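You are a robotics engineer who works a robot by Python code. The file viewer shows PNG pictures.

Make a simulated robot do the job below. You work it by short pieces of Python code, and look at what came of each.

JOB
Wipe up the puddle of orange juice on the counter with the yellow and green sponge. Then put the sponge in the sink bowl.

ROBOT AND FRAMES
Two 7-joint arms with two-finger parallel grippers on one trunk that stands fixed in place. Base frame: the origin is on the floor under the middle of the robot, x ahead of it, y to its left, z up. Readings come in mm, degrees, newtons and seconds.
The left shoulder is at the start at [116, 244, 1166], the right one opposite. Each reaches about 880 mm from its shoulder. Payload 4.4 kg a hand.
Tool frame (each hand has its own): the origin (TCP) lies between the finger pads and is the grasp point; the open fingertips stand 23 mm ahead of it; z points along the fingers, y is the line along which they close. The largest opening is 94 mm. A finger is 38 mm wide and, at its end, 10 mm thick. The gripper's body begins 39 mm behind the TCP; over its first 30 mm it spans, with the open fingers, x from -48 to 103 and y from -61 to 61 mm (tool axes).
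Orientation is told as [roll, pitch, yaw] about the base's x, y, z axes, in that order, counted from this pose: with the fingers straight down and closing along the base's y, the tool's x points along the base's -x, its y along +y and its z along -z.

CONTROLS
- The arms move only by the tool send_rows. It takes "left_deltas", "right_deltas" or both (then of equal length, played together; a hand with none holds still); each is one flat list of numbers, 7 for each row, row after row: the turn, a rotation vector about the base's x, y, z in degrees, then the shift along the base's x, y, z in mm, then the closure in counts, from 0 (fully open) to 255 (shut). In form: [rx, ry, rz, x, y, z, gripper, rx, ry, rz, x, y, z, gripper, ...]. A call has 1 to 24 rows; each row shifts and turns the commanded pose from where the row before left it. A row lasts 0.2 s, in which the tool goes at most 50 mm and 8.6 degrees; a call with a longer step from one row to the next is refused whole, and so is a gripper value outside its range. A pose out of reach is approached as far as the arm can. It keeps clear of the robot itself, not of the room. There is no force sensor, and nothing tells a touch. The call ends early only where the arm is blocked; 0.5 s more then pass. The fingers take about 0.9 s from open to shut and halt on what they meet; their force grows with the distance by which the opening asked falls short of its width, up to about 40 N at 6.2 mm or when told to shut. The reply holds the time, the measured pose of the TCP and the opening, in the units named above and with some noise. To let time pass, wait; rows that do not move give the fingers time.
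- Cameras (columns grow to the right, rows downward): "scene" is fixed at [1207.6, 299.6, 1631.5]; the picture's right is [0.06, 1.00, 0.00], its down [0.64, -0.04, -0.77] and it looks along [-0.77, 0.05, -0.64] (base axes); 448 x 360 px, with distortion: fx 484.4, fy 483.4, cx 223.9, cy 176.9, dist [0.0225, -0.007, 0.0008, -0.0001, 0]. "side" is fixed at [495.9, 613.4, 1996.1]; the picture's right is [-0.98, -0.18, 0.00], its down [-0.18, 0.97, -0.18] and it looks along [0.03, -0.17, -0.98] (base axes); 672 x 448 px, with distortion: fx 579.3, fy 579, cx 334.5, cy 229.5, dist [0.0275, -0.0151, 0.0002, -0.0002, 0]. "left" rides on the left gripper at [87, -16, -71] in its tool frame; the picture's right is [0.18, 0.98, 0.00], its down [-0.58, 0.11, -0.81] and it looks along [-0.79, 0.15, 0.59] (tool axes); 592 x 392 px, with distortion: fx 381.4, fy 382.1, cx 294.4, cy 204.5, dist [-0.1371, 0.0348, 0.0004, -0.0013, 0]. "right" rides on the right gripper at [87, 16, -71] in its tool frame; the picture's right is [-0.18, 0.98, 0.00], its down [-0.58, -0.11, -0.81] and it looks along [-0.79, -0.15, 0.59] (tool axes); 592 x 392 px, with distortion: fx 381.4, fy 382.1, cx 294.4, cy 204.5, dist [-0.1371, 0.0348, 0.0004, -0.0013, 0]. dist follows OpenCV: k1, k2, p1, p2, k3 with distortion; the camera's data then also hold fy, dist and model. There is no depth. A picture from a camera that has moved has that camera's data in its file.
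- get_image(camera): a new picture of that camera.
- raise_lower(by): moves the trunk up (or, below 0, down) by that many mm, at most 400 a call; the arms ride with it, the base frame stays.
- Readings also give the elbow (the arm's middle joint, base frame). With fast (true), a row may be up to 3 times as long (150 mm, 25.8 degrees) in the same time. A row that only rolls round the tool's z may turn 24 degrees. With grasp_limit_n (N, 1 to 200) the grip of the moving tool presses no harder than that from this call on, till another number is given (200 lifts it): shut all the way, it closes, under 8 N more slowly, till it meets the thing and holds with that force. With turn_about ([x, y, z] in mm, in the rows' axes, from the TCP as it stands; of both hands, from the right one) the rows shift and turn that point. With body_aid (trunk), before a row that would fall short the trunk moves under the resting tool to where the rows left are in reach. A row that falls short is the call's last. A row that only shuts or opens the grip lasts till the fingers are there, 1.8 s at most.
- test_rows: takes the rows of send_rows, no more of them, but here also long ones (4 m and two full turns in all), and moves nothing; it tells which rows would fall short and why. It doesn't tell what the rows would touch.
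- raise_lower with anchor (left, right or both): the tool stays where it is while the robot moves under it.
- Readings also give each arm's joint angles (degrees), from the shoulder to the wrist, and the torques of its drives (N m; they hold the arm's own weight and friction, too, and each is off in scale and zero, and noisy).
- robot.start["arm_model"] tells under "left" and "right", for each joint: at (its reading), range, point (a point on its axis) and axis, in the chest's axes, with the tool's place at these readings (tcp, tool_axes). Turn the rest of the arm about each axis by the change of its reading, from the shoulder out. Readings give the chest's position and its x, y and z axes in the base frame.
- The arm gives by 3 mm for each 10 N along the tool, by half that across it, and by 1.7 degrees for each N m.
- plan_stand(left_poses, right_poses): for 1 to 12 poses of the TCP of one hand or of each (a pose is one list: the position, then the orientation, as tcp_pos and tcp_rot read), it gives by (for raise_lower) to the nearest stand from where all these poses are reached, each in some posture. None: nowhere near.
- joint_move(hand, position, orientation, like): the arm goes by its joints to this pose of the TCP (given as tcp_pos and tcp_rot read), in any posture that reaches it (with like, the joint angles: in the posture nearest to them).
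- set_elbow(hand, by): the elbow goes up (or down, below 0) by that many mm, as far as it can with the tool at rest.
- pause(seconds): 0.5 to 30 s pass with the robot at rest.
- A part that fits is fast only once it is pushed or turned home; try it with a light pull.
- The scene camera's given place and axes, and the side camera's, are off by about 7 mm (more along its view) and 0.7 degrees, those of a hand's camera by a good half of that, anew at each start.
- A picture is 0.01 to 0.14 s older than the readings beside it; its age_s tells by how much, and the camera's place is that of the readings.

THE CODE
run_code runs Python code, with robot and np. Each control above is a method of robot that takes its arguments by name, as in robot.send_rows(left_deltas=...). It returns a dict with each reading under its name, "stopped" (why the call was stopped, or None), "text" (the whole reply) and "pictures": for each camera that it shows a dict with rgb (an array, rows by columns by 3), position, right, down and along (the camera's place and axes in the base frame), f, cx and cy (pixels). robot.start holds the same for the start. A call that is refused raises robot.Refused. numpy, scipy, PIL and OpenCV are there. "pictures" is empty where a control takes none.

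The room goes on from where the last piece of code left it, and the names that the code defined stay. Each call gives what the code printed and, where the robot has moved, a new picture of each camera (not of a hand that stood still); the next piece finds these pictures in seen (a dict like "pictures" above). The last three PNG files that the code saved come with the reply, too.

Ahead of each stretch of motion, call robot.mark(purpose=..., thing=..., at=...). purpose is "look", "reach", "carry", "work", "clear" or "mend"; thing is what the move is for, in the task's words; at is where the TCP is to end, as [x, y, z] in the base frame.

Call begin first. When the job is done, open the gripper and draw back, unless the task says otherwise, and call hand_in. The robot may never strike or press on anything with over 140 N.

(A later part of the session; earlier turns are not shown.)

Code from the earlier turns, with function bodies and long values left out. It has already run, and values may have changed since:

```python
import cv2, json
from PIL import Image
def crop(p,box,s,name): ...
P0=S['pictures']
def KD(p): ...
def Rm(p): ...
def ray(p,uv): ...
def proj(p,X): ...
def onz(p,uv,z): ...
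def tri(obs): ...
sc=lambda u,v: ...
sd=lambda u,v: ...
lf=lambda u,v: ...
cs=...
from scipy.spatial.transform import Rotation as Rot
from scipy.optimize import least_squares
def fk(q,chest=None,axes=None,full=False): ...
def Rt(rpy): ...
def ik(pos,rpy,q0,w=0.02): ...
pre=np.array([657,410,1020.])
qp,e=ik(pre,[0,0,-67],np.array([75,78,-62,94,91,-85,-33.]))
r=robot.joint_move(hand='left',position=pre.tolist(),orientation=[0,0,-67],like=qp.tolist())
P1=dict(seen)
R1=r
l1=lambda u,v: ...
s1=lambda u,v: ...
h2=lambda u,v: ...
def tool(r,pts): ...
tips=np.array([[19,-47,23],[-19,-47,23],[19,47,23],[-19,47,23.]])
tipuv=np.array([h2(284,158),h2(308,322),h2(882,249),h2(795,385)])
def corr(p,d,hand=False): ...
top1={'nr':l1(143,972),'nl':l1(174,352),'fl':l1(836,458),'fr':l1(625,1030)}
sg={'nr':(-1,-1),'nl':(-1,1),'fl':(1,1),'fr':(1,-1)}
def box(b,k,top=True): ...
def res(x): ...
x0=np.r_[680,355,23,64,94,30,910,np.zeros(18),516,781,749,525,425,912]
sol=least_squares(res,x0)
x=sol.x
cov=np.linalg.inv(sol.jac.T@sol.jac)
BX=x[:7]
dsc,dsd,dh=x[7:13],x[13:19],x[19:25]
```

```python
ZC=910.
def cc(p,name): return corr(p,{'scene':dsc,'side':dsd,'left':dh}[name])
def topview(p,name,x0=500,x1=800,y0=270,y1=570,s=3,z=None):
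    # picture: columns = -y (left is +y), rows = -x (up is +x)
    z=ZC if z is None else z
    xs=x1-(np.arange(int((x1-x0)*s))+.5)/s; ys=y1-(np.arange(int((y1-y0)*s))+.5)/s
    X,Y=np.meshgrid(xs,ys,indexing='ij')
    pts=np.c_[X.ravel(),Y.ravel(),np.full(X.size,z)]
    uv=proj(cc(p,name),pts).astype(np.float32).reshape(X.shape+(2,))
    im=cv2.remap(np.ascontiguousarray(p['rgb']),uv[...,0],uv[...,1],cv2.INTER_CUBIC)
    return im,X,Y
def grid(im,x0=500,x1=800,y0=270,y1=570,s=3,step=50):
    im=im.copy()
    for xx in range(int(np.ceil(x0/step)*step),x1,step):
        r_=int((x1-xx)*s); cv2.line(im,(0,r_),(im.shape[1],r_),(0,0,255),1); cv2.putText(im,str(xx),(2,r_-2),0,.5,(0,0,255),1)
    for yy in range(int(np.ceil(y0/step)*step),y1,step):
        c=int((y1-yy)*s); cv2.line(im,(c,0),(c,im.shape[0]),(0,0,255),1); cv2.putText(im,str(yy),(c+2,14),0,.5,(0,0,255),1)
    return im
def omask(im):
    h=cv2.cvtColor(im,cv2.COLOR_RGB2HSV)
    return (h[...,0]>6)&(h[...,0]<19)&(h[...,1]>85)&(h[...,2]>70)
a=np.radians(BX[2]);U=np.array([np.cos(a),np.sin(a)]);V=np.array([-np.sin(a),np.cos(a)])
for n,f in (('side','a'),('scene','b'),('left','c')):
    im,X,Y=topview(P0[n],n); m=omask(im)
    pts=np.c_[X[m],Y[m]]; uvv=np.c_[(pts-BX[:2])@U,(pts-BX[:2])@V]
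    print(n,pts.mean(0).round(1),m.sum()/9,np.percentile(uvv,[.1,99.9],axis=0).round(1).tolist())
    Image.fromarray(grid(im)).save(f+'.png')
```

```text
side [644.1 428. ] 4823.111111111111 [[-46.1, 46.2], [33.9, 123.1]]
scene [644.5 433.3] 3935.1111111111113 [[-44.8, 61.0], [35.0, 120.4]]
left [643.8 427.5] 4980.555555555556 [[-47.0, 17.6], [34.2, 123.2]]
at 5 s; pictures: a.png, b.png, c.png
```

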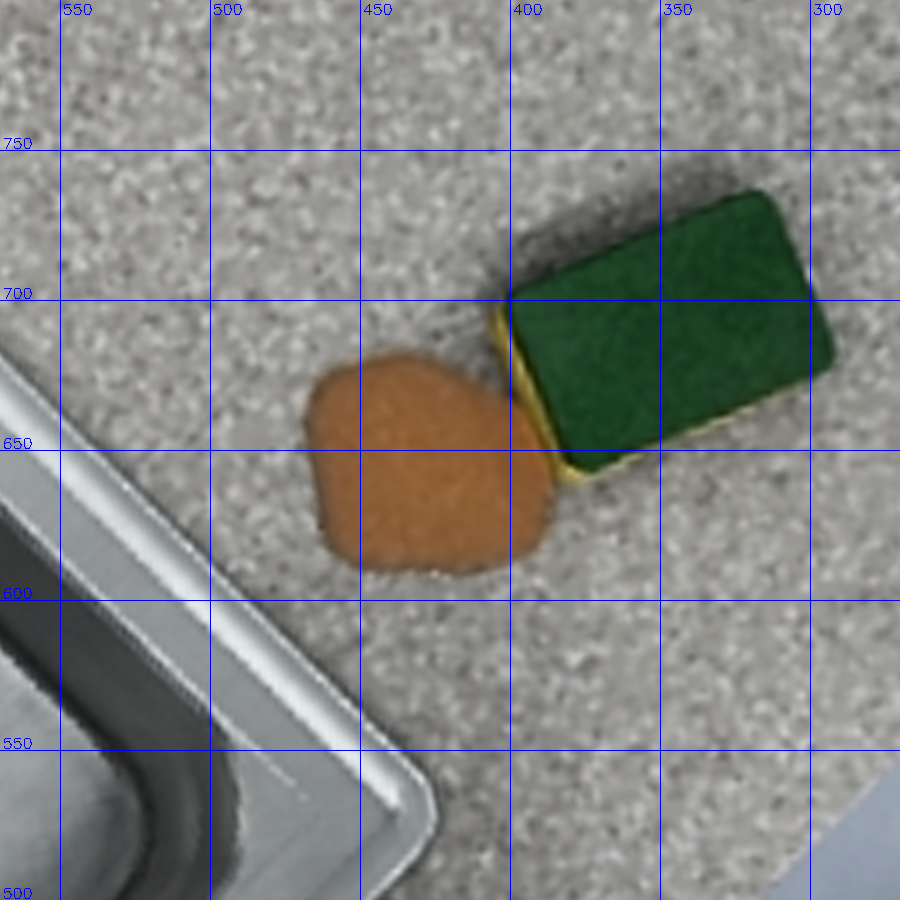

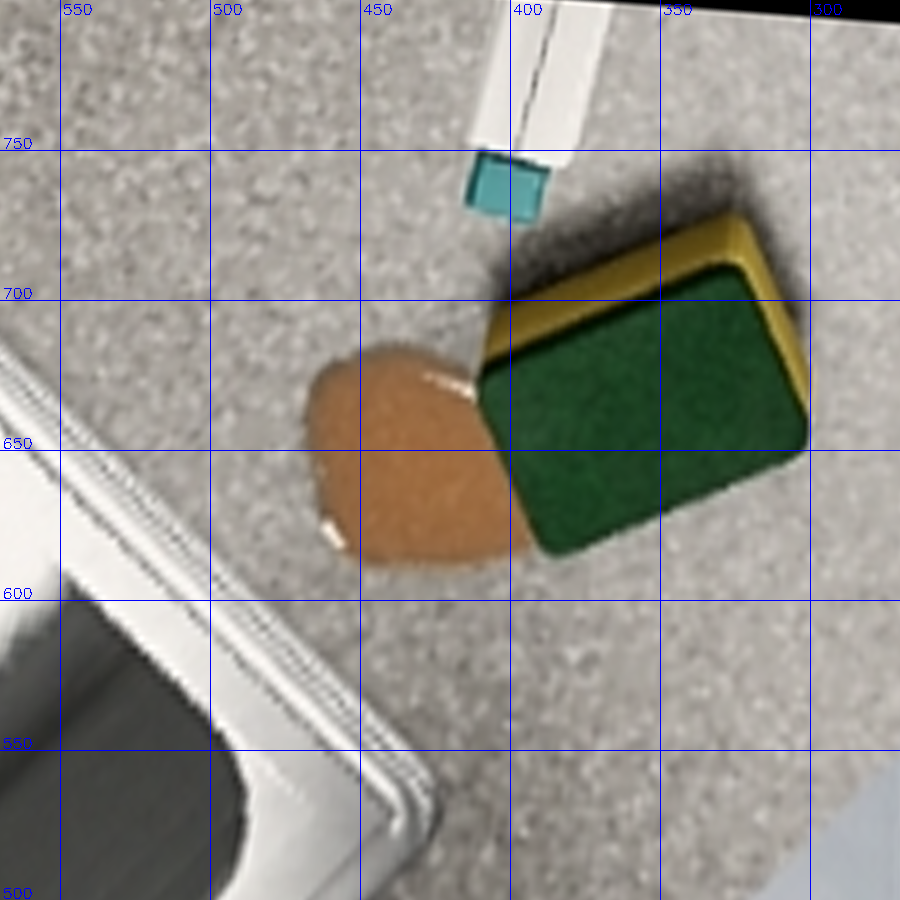

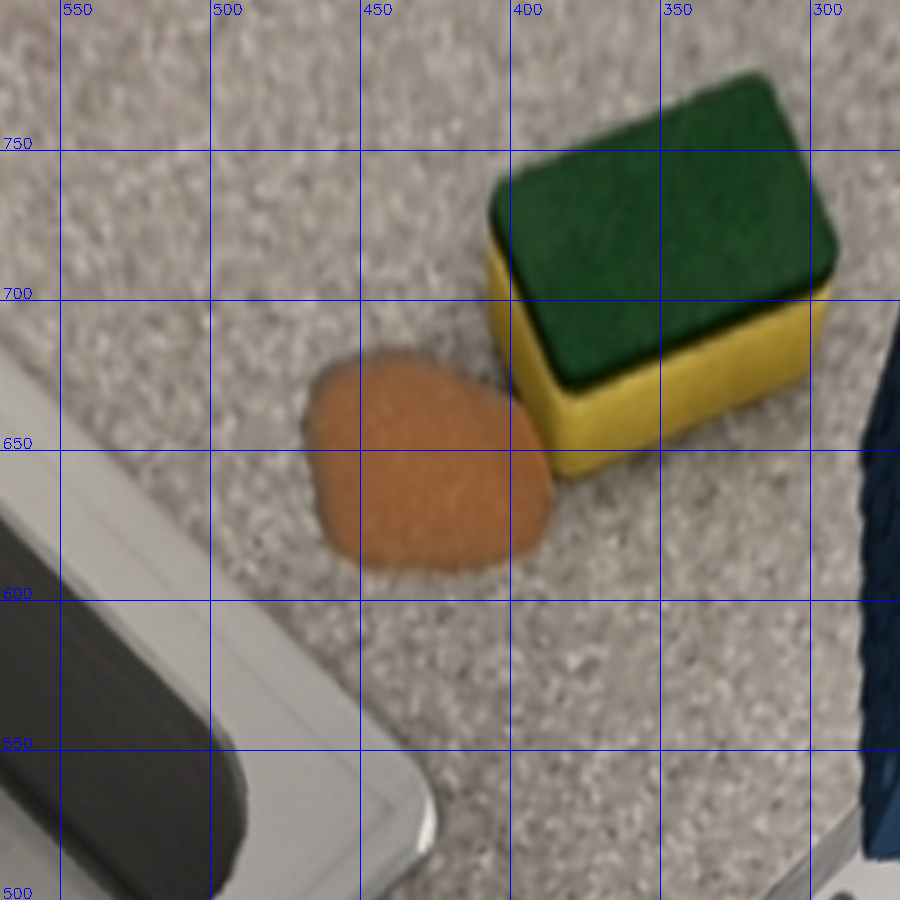

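```python
CMD=dict(p=np.array([657,410,1020.]),yaw=-67.,g=0)
def rows_to(wps):
    # wps: list of (x,y,z,yaw,grip), one per row
    out=[];p=CMD['p'].copy();yw=CMD['yaw']
    for w in wps:
        q=np.array(w[:3],float)
        out+=[0,0,float(w[3]-yw),*map(float,q-p),float(w[4])];p=q;yw=w[3]
    return out,p,yw
def go(wps,**k):
    rows,p,yw=rows_to(wps)
    r=robot.send_rows(left_deltas=rows,**k)
    CMD.update(p=p,yaw=yw,g=wps[-1][4])
    print({a:r[a] for a in ('stopped','clock','left_tcp_pos','left_tcp_rot','left_gripper_width','left_joint angles','left_joint torques')})
    return r
def bez(pts,n,ease=True):
    pts=np.array(pts,float);o=[]
    for i in range(1,n+1):
        s=i/n
        if ease: s=0.5*s+0.5*(3*s*s-2*s**3)
        P=pts.copy()
        while len(P)>1: P=P[:-1]*(1-s)+P[1:]*s
        o.append(P[0])
    return o
G=np.array([684.2,353.7,944.])
robot.mark(purpose='reach',thing='yellow and green sponge',at=G.tolist())
w=bez([[657,410,1020,-67,0],[684.2,353.7,1000,-66.5,0],[*G,-66.5,0]],7)
r=go(w); R2=r
```

```text
{'stopped': None, 'clock': 7.4, 'left_tcp_pos': [684.9, 353.1, 944.0], 'left_tcp_rot': [-0.2, 0.0, -66.9], 'left_gripper_width': 93.9, 'left_joint angles': [75.1, 71.4, -59.7, 90.6, 86.0, -84.8, -31.1], 'left_joint torques': [23.0, 12.77, 9.69, 0.28, -0.11, 0.03, 0.12]}
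at 7 s; pictures: scene, left, side
```

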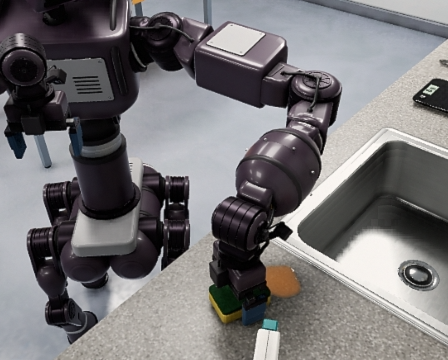

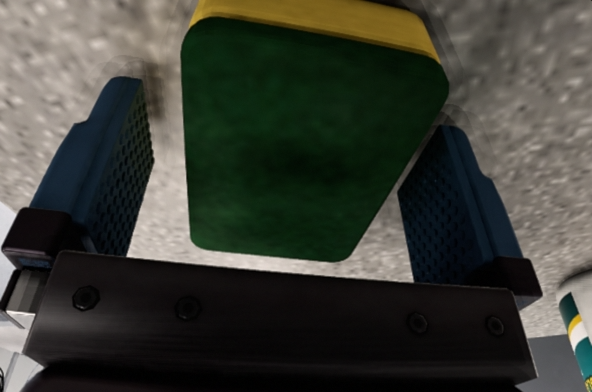

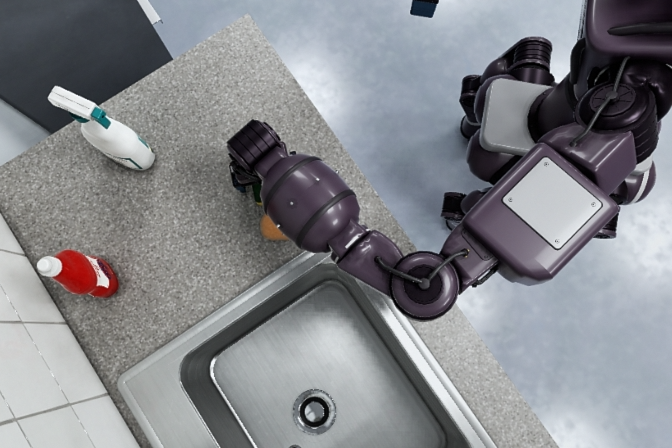

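```python
P2=dict(seen)
def overlay(p,name,polys,boxc,s,f):
    im=Image.fromarray(p['rgb']).crop(boxc); im=np.array(im.resize((im.width*s,im.height*s),Image.BICUBIC))
    for pl in polys:
        uv=(proj(cc(p,name),np.array(pl))-boxc[:2]+.5)*s-.5
        cv2.polylines(im,[uv.round().astype(np.int32)],True,(255,0,0),1)
    Image.fromarray(im).save(f)
ks=['nr','nl','fl','fr']
polys=[[box(BX,k) for k in ks],[box(BX,k,False) for k in ks]]
overlay(P2['left'],'left',polys,(0,0,592,392),2,'a.png')
overlay(P2['scene'],'scene',polys+[tool(R2,[[-19,57,23],[19,57,23],[19,57,-10],[-19,57,-10]])],(190,240,330,350),7,'b.png')
```

```text
at 7 s; pictures: a.png, b.png
```

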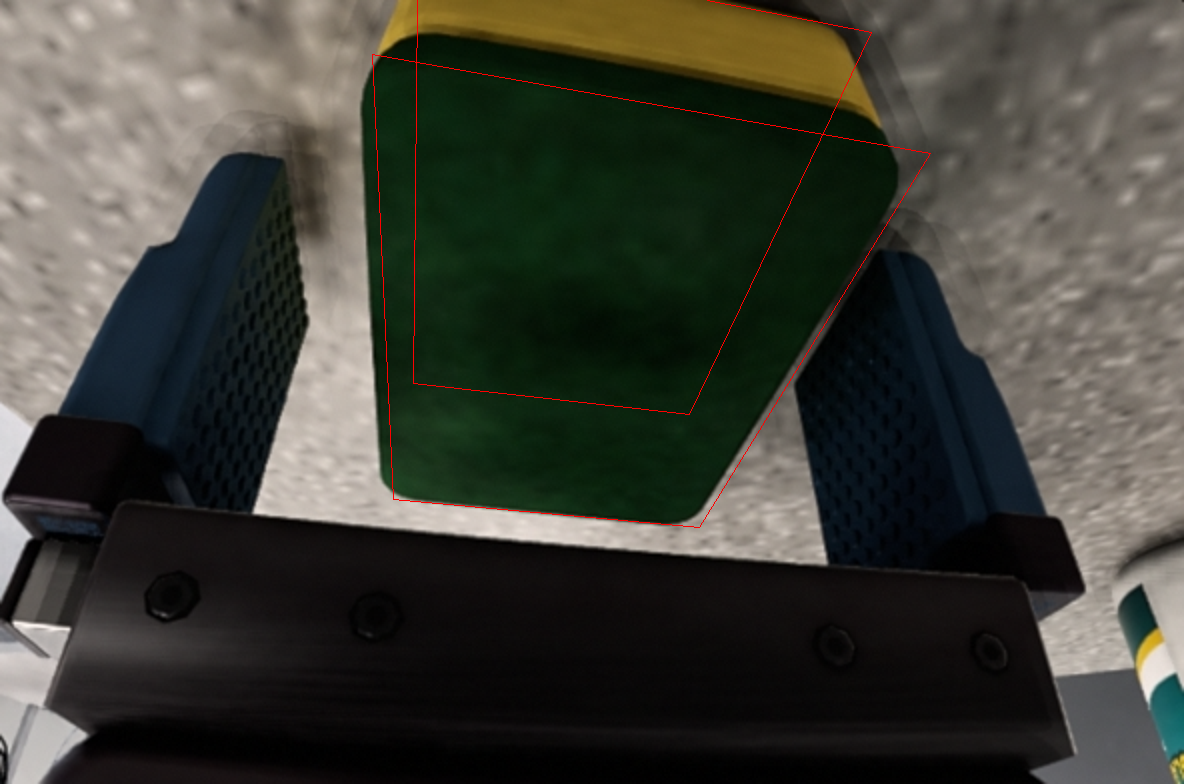

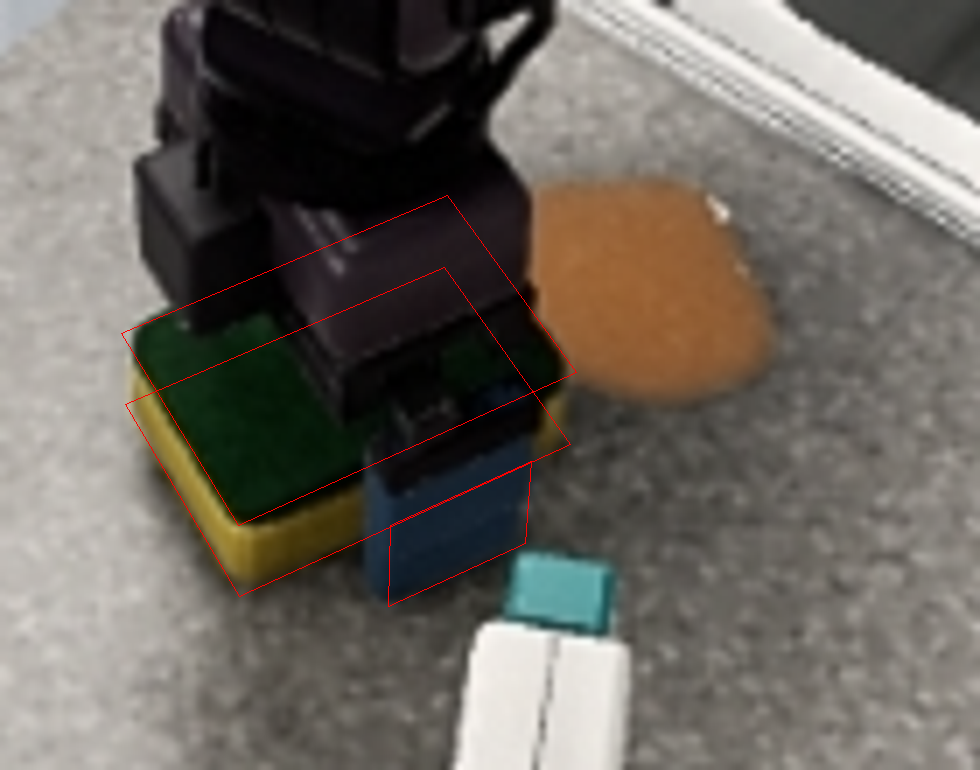

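```python
r=go([[*G,-66.5,255]],grasp_limit_n=18); R3=r
```

```text
{'stopped': None, 'clock': 11.7, 'left_tcp_pos': [684.6, 353.1, 944.3], 'left_tcp_rot': [-0.2, 0.1, -66.8], 'left_gripper_width': 38.5, 'left_joint angles': [75.1, 71.5, -59.5, 90.7, 86.0, -84.9, -30.9], 'left_joint torques': [22.41, 12.88, 9.88, 0.16, -0.12, -0.12, 0.16]}
at 12 s; pictures: scene, left, side
```

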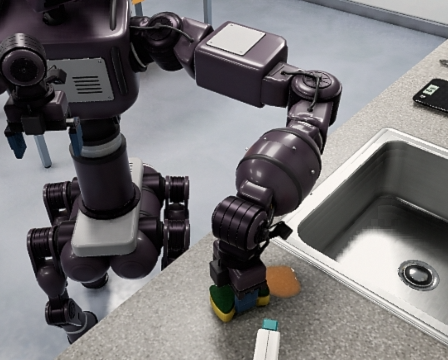

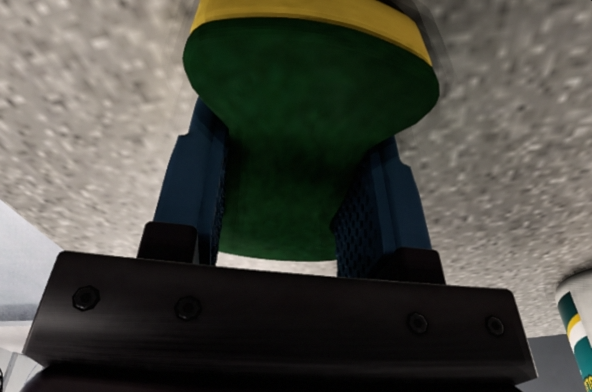

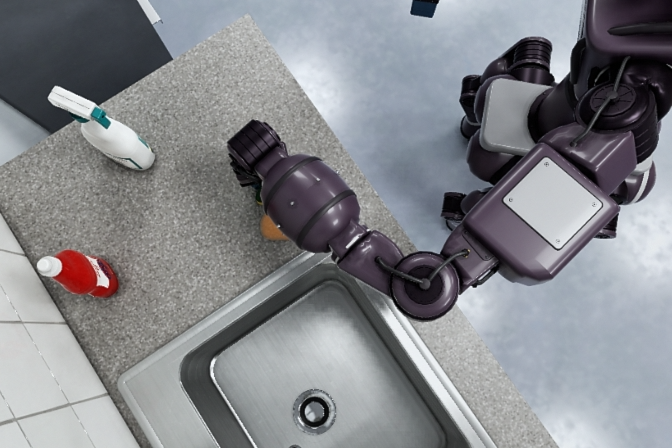

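```python
P3=dict(seen)
overlay(P3['scene'],'scene',[polys[1]],(190,240,330,350),7,'b.png')
crop(P3['left'],(0,0,592,392),2,'a.png')
```

```text
at 12 s; pictures: b.png, a.png
```

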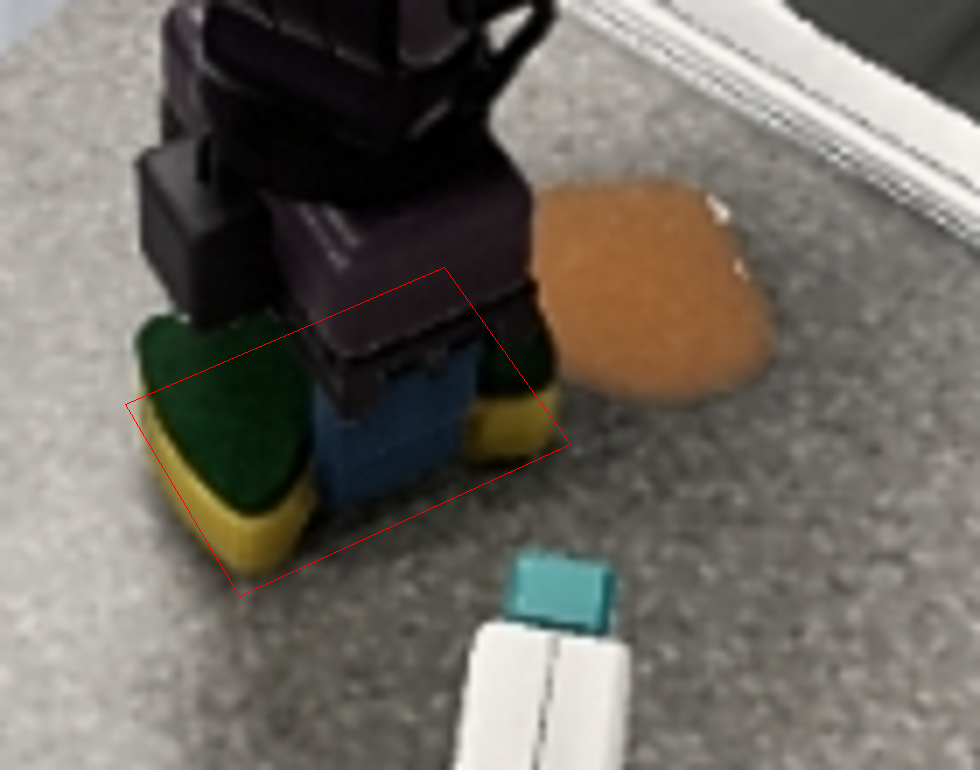

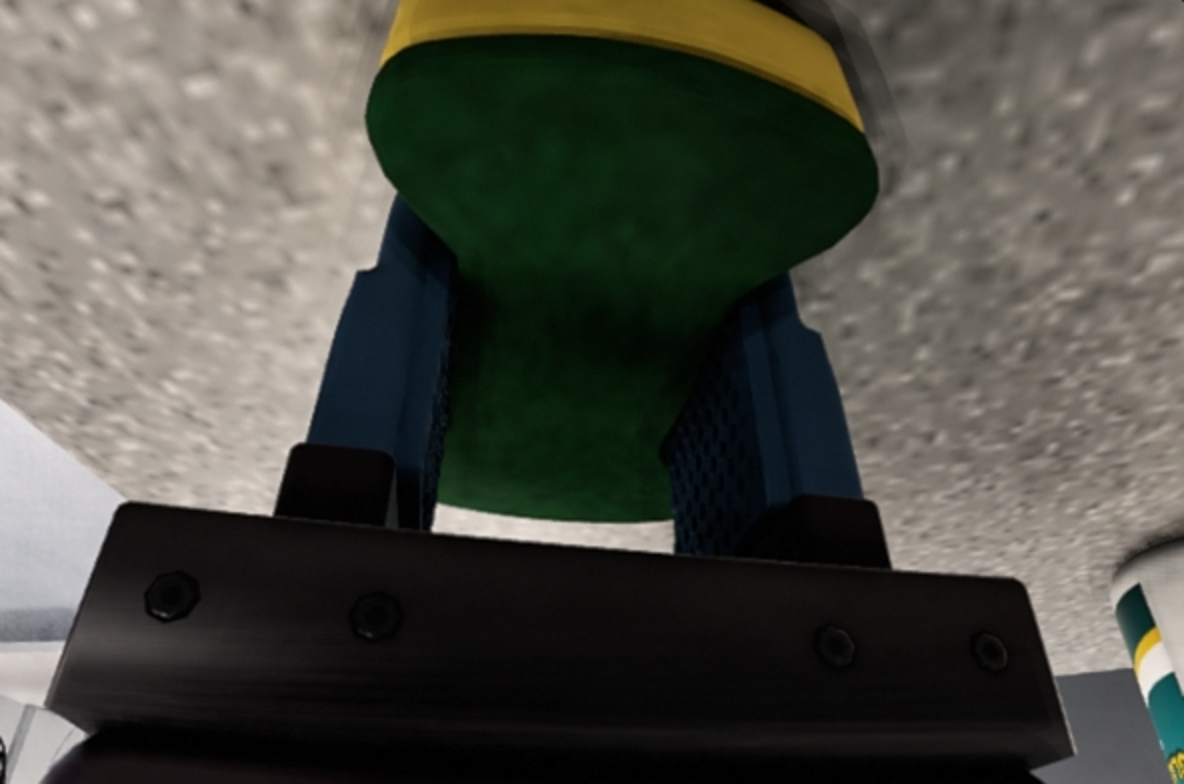

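```python
def tn(t,n): return np.array([(t-n),(t+n)])/np.sqrt(2)
st=tn(676,-150); print(st)
robot.mark(purpose='carry',thing='sponge to the edge of the puddle',at=[*st,941.5])
g=122
w=[[*G,-66.5,g]]+bez([[*G,-66.5,g],[684,353,975,-66.5,g],[st[0]+5,st[1]-8,975,-45,g],[*st,941.5,-45,g]],10)
r=go(w); R4=r
```

```text
[584.07020126 371.9381669 ]
{'stopped': None, 'clock': 14.6, 'left_tcp_pos': [583.4, 370.6, 943.3], 'left_tcp_rot': [0.1, -0.2, -44.9], 'left_gripper_width': 50.5, 'left_joint angles': [67.2, 85.5, -58.3, 111.2, 87.7, -78.6, -2.3], 'left_joint torques': [15.65, 13.42, 8.59, -0.46, -0.03, -0.25, 0.1]}
at 15 s; pictures: scene, left, side
```

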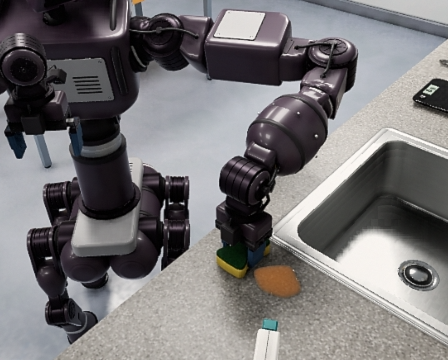

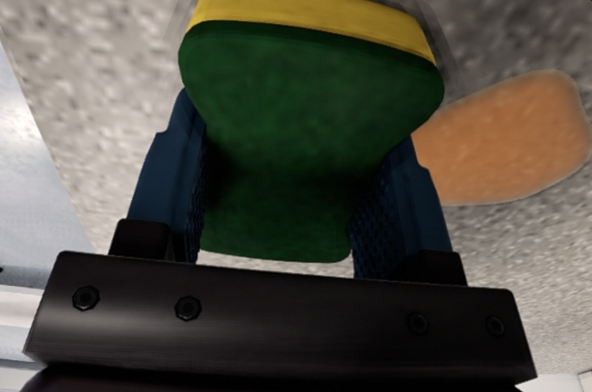

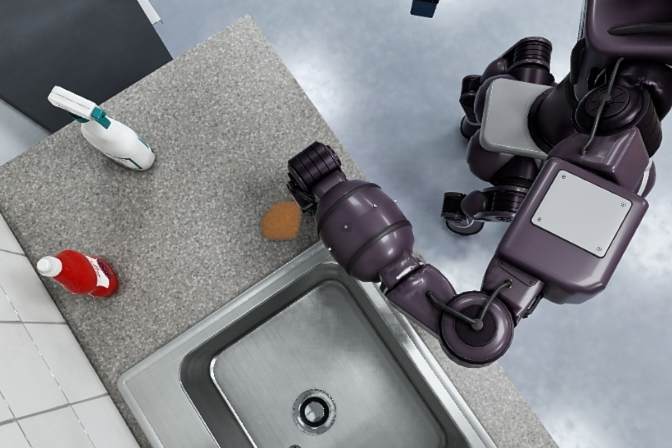

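```python
en=tn(838,-150)
robot.mark(purpose='work',thing='wipe the puddle of orange juice with the sponge',at=[*en,941])
w=[[*tn(676+(838-676)*i/24,-150),941,-45,g] for i in range(1,25)]
r=go(w); R5=r
```

```text
{'stopped': None, 'clock': 19.8, 'left_tcp_pos': [701.1, 487.3, 942.6], 'left_tcp_rot': [-0.3, 0.0, -45.1], 'left_gripper_width': 50.6, 'left_joint angles': [71.5, 76.1, -57.4, 75.4, 89.1, -83.2, -29.6], 'left_joint torques': [20.45, 14.99, 9.05, -0.75, -0.4, 0.17, 0.03]}
at 20 s; pictures: scene, left, side
```

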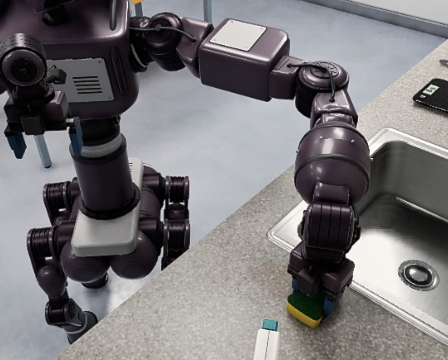

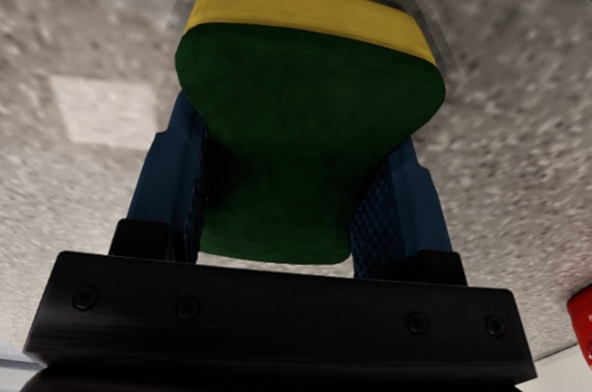

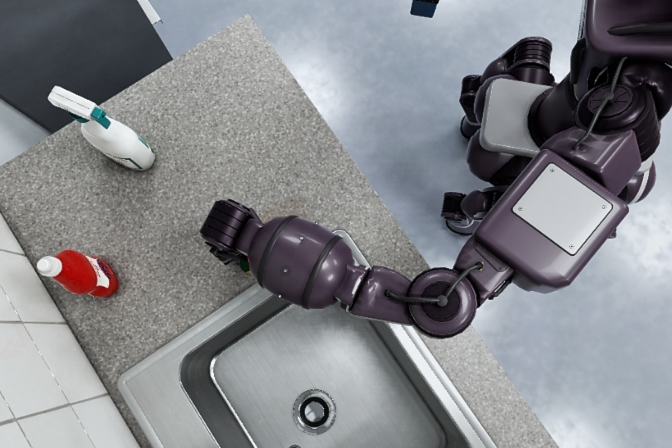

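```python
P5=dict(seen)
def enh(im,k=4):
    lab=cv2.cvtColor(cv2.GaussianBlur(im,(0,0),2).astype(np.float32)/255,cv2.COLOR_RGB2LAB)
    for c in (1,2):
        m=np.median(lab[...,c]); lab[...,c]=(lab[...,c]-m)*k
    return (np.clip(cv2.cvtColor(lab,cv2.COLOR_LAB2RGB),0,1)*255).astype(np.uint8)
def report(P,names=('scene','side','left')):
    for n,f in zip(names,'abc'):
        im,X,Y=topview(P[n],n,s=2)
        Image.fromarray(np.hstack([im,grid(enh(im),s=2)])).save(f+'.png')
report(P5)
```

```text
at 20 s; pictures: a.png, b.png, c.png
```

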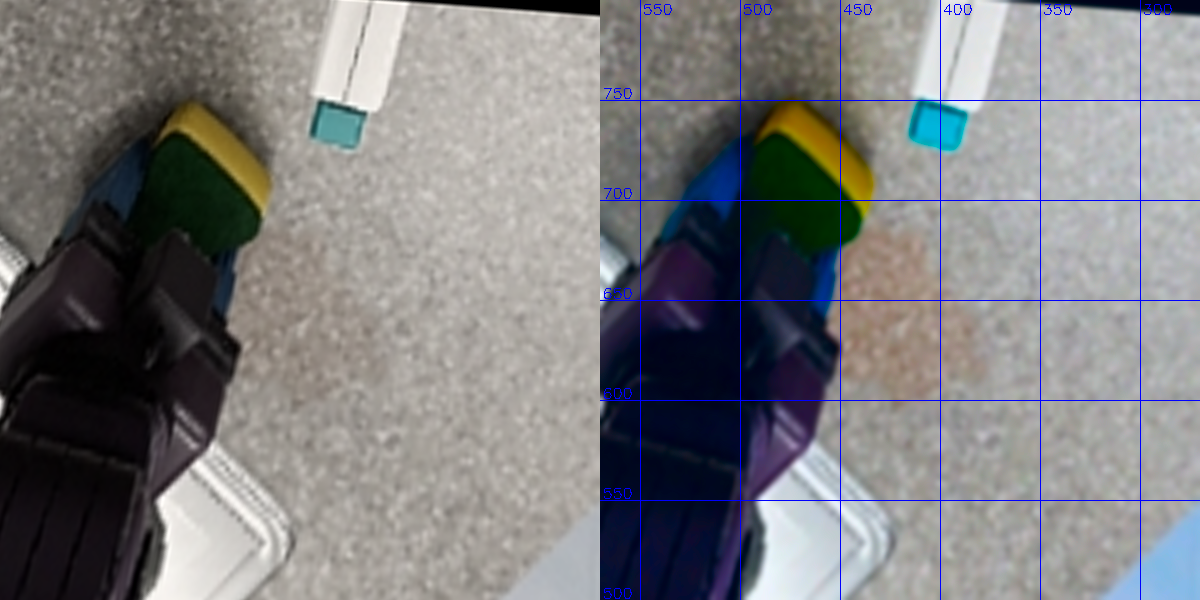

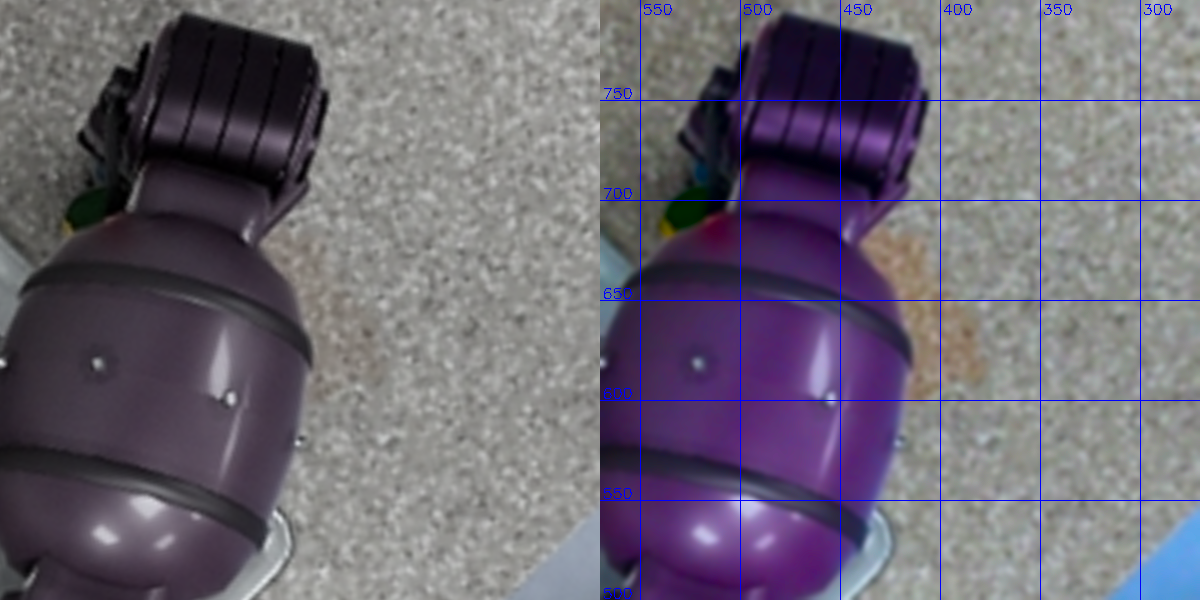

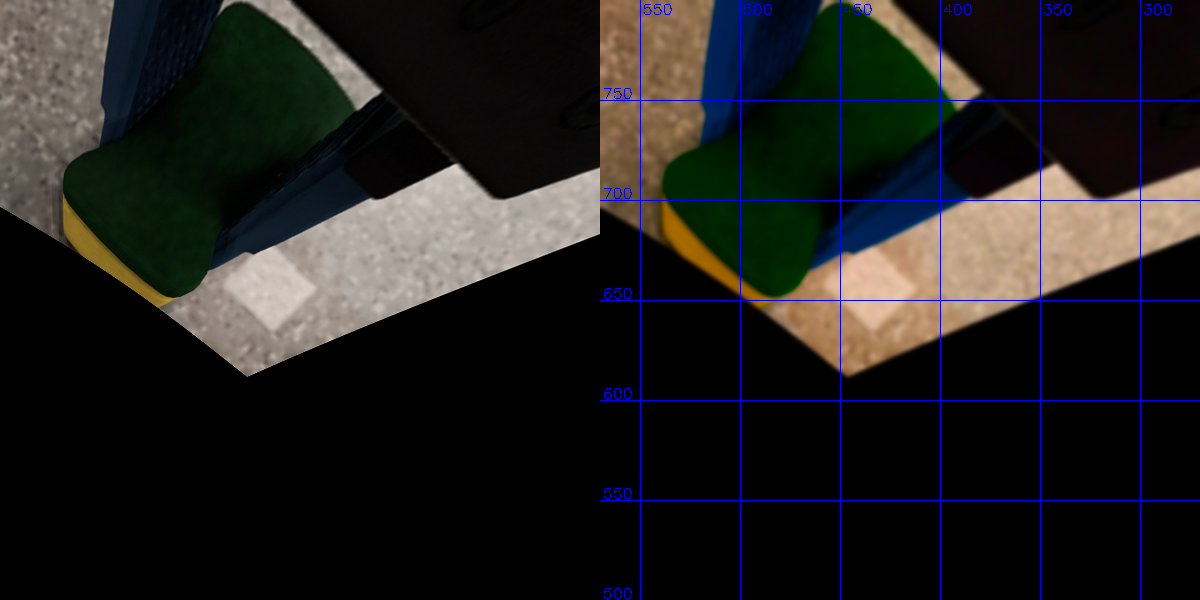

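```python
en=tn(668,-152)
robot.mark(purpose='work',thing='wipe the remaining film of orange juice',at=[*en,939.5])
w=[[*tn(838+(668-838)*i/24,-150-min(i,2)),941-min(i,2)*.75,-45,g] for i in range(1,25)]
r=go(w); R6=r
```

```text
{'stopped': None, 'clock': 25.0, 'left_tcp_pos': [582.7, 366.8, 942.0], 'left_tcp_rot': [0.2, 0.0, -45.0], 'left_gripper_width': 50.6, 'left_joint angles': [67.0, 85.1, -58.4, 111.8, 87.1, -78.7, -1.3], 'left_joint torques': [15.57, 13.18, 8.33, 0.22, 0.29, -0.1, 0.11]}
at 25 s; pictures: scene, left, side
```

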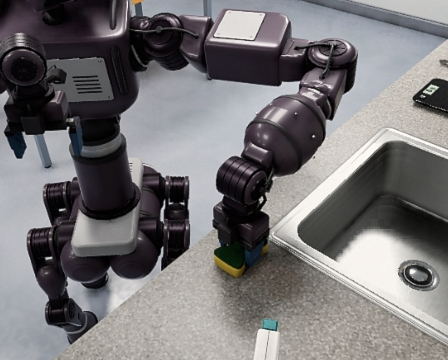

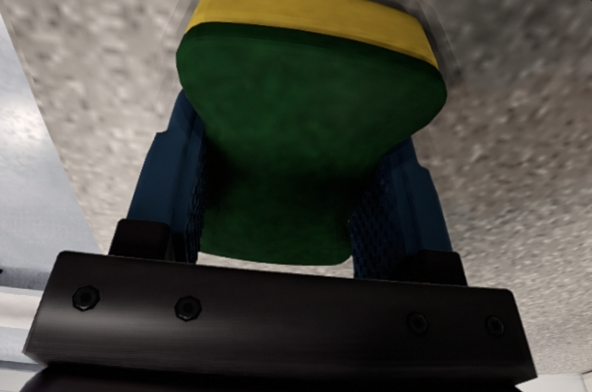

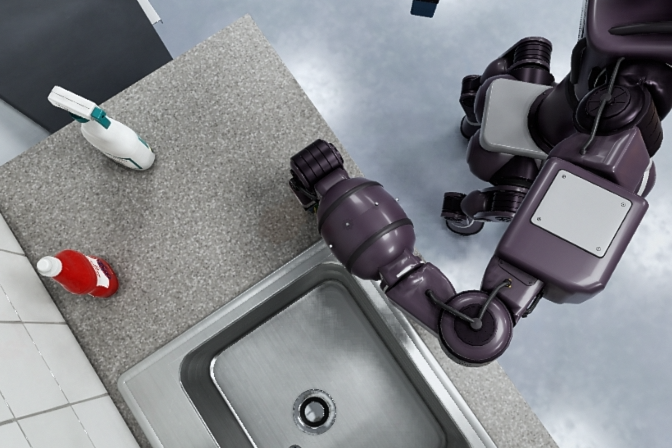

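```python
P6=dict(seen); report(P6)
```

```text
at 25 s; pictures: a.png, b.png, c.png
```

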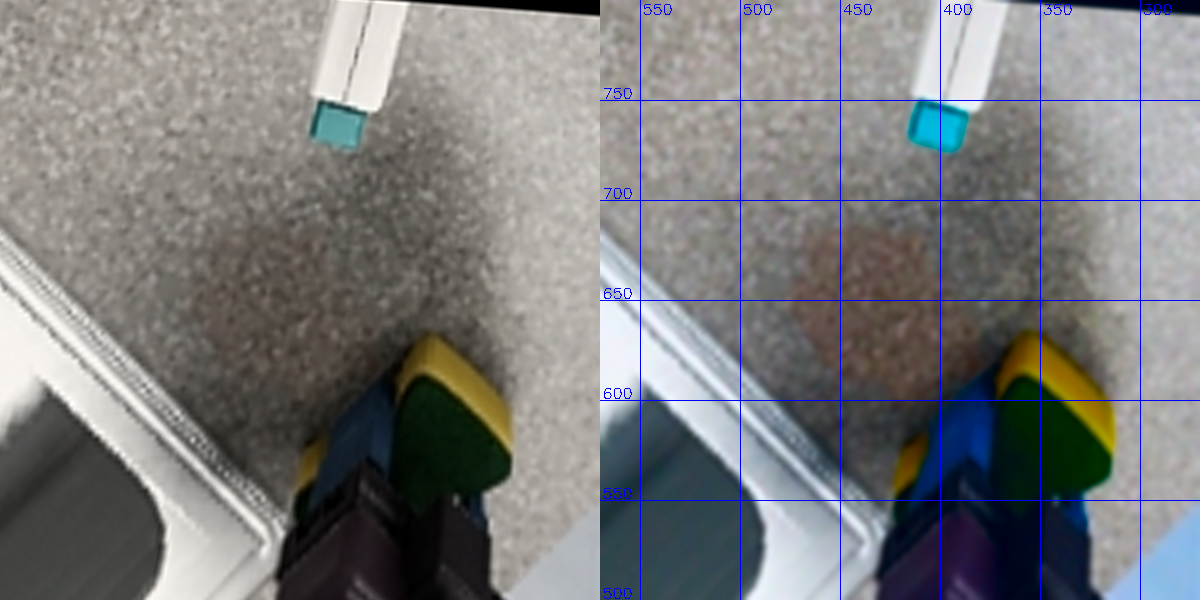

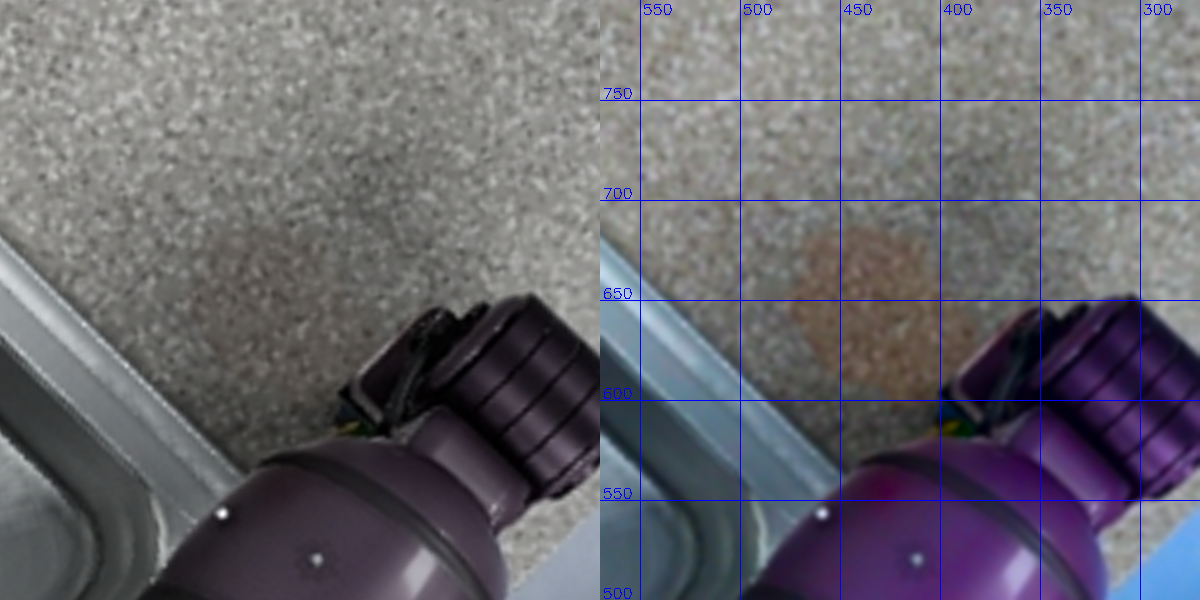

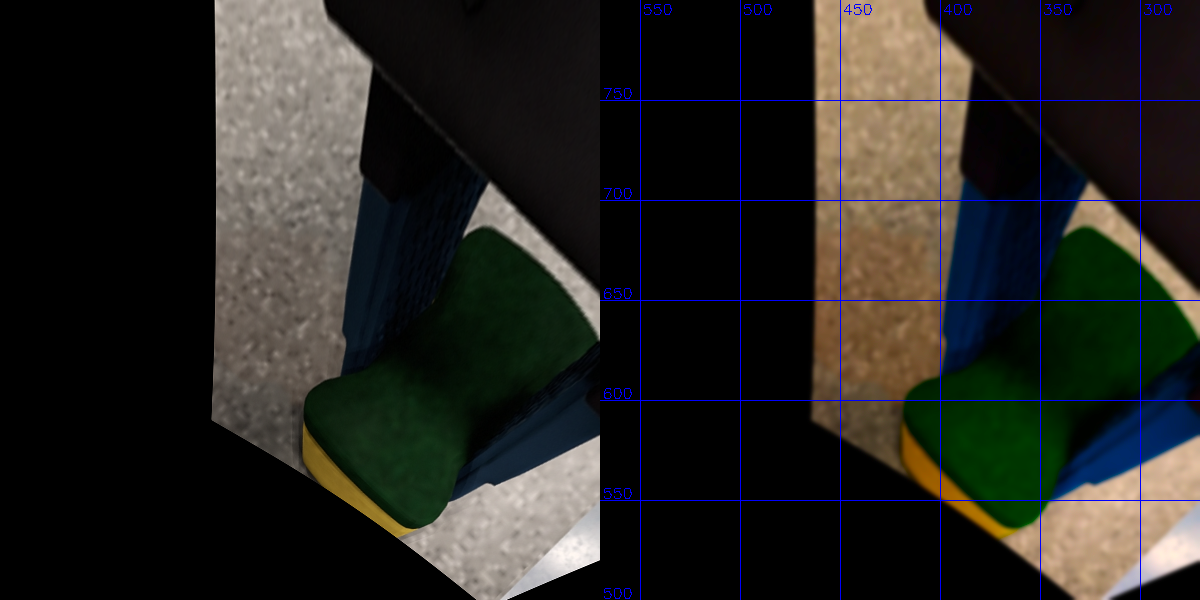

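```python
def tint(P,n,spots=((640,405),(668,425),(620,400),(650,440),(660,455),(625,440),(690,370),(640,350),(720,430),(700,490)),rad=9):
    im,X,Y=topview(P[n],n,s=1); im=im.astype(float); o=[]
    for sx,sy in spots:
        m=(X-sx)**2+(Y-sy)**2<rad**2; c=im[m].mean(0); o.append(np.log(c[0]/c[2]))
    return np.round(o,3)
np.set_printoptions(suppress=True,linewidth=200)
for n in ('scene','side'):
    for nm,P in (('0',P0),('5',P5),('6',P6)): print(n,nm,tint(P,n))
def tmap(P,n,f=None,lo=-.02,hi=.15):
    im,X,Y=topview(P[n],n,s=2); im=cv2.GaussianBlur(im.astype(np.float32),(0,0),3)+1
    t=np.log(im[...,0]/im[...,2]); t-=np.median(t[:200,:])
    return grid(cv2.applyColorMap((np.clip((t-lo)/(hi-lo),0,1)*255).astype(np.uint8),cv2.COLORMAP_INFERNO)[...,::-1].copy(),s=2)
Image.fromarray(np.hstack([tmap(P5,'scene'),tmap(P6,'scene')])).save('a.png')
Image.fromarray(np.hstack([tmap(P5,'side'),tmap(P6,'side')])).save('b.png')
```

```text
scene 0 [ 0.773  0.689  0.589  0.877  0.805  0.847  0.311 -0.139  0.064  0.074]
scene 5 [ 0.118  0.131  0.115  0.14  -0.134  0.135  0.054  0.06   0.101 -0.259]
scene 6 [0.19  0.178 0.216 0.179 0.174 0.192 0.105 0.178 0.078 0.085]
side 0 [ 0.993  0.888  0.731  0.963  0.886  0.92  -0.241  0.063  0.021  0.026]
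side 5 [ 0.089  0.091  0.083 -0.052 -0.046 -0.04   0.02   0.019 -0.046 -0.035]
side 6 [0.102 0.097 0.109 0.099 0.1   0.107 0.025 0.016 0.023 0.036]
at 25 s; pictures: a.png, b.png
```

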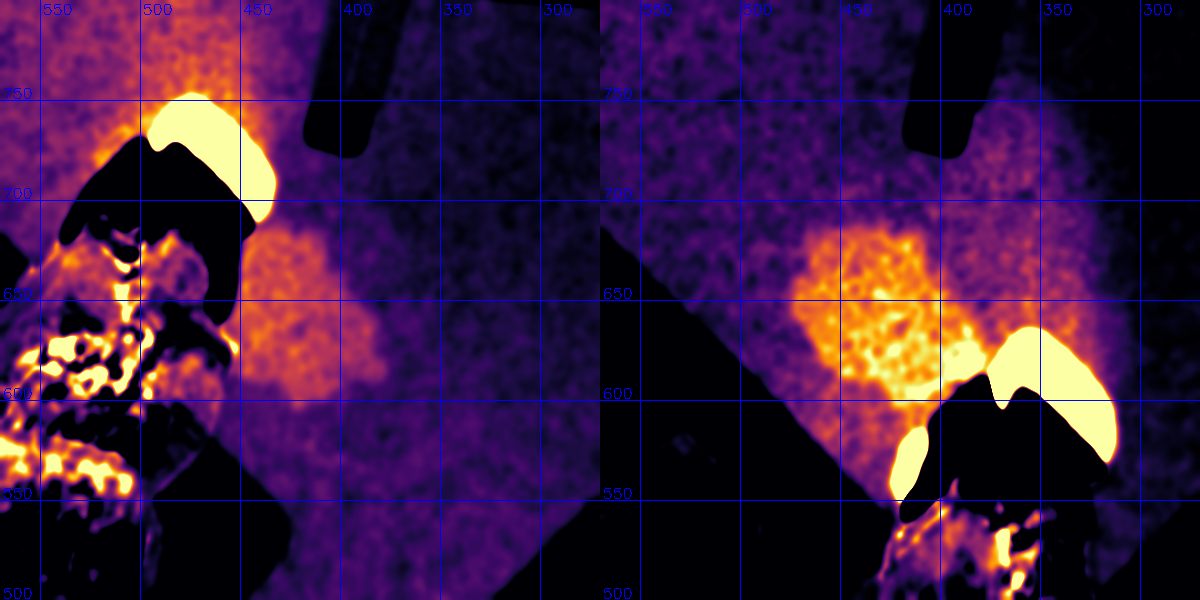

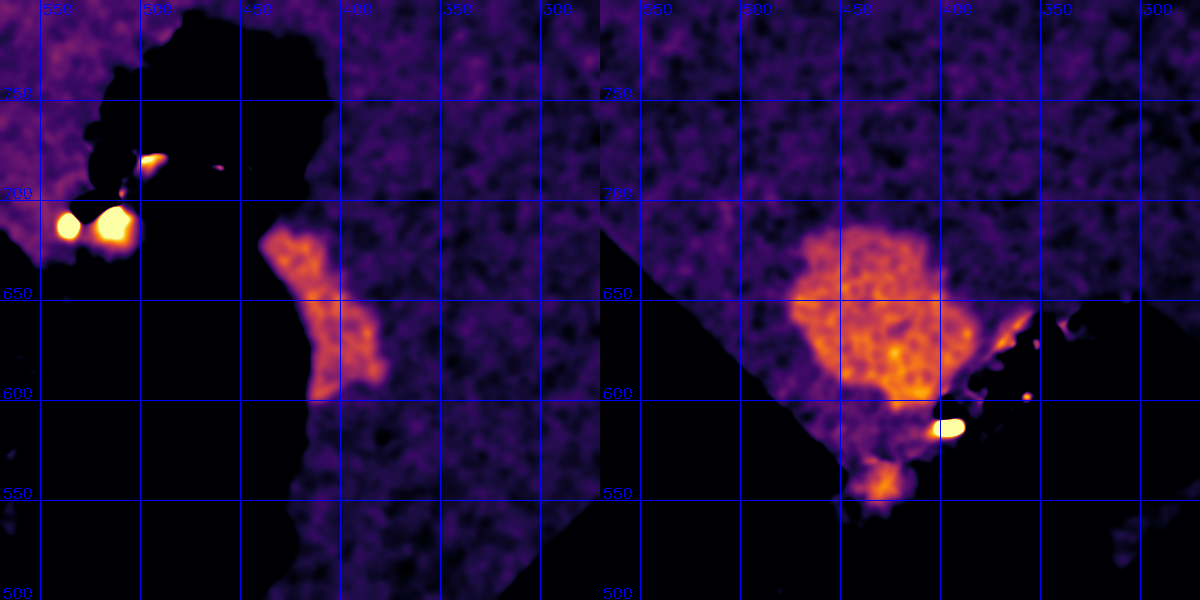

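```python
def avgpic(n,k=4):
    ps=[robot.get_image(camera=n)['pictures'][n] for _ in range(k)]
    p=dict(ps[-1]); p['rgb']=np.mean([q['rgb'].astype(float) for q in ps],0).round().astype(np.uint8); return p
Pa={n:avgpic(n,2) for n in ('side',)}
print('now',tint(Pa,'side'))
r=robot.pause(seconds=15); print(r['clock'])
Pb={n:avgpic(n,2) for n in ('side','left','scene')}
print('later',tint(Pb,'side'))
Image.fromarray(np.hstack([tmap(P0,'side'),tmap(Pb,'side')])).save('a.png')
crop(Pb['left'],(392,0,592,260),4,'b.png')
```

```text
now [0.101 0.094 0.107 0.099 0.099 0.107 0.026 0.012 0.026 0.036]
40.0
later [0.046 0.033 0.047 0.04  0.041 0.048 0.026 0.008 0.025 0.035]
at 40 s; pictures: scene, side, a.png, b.png
```

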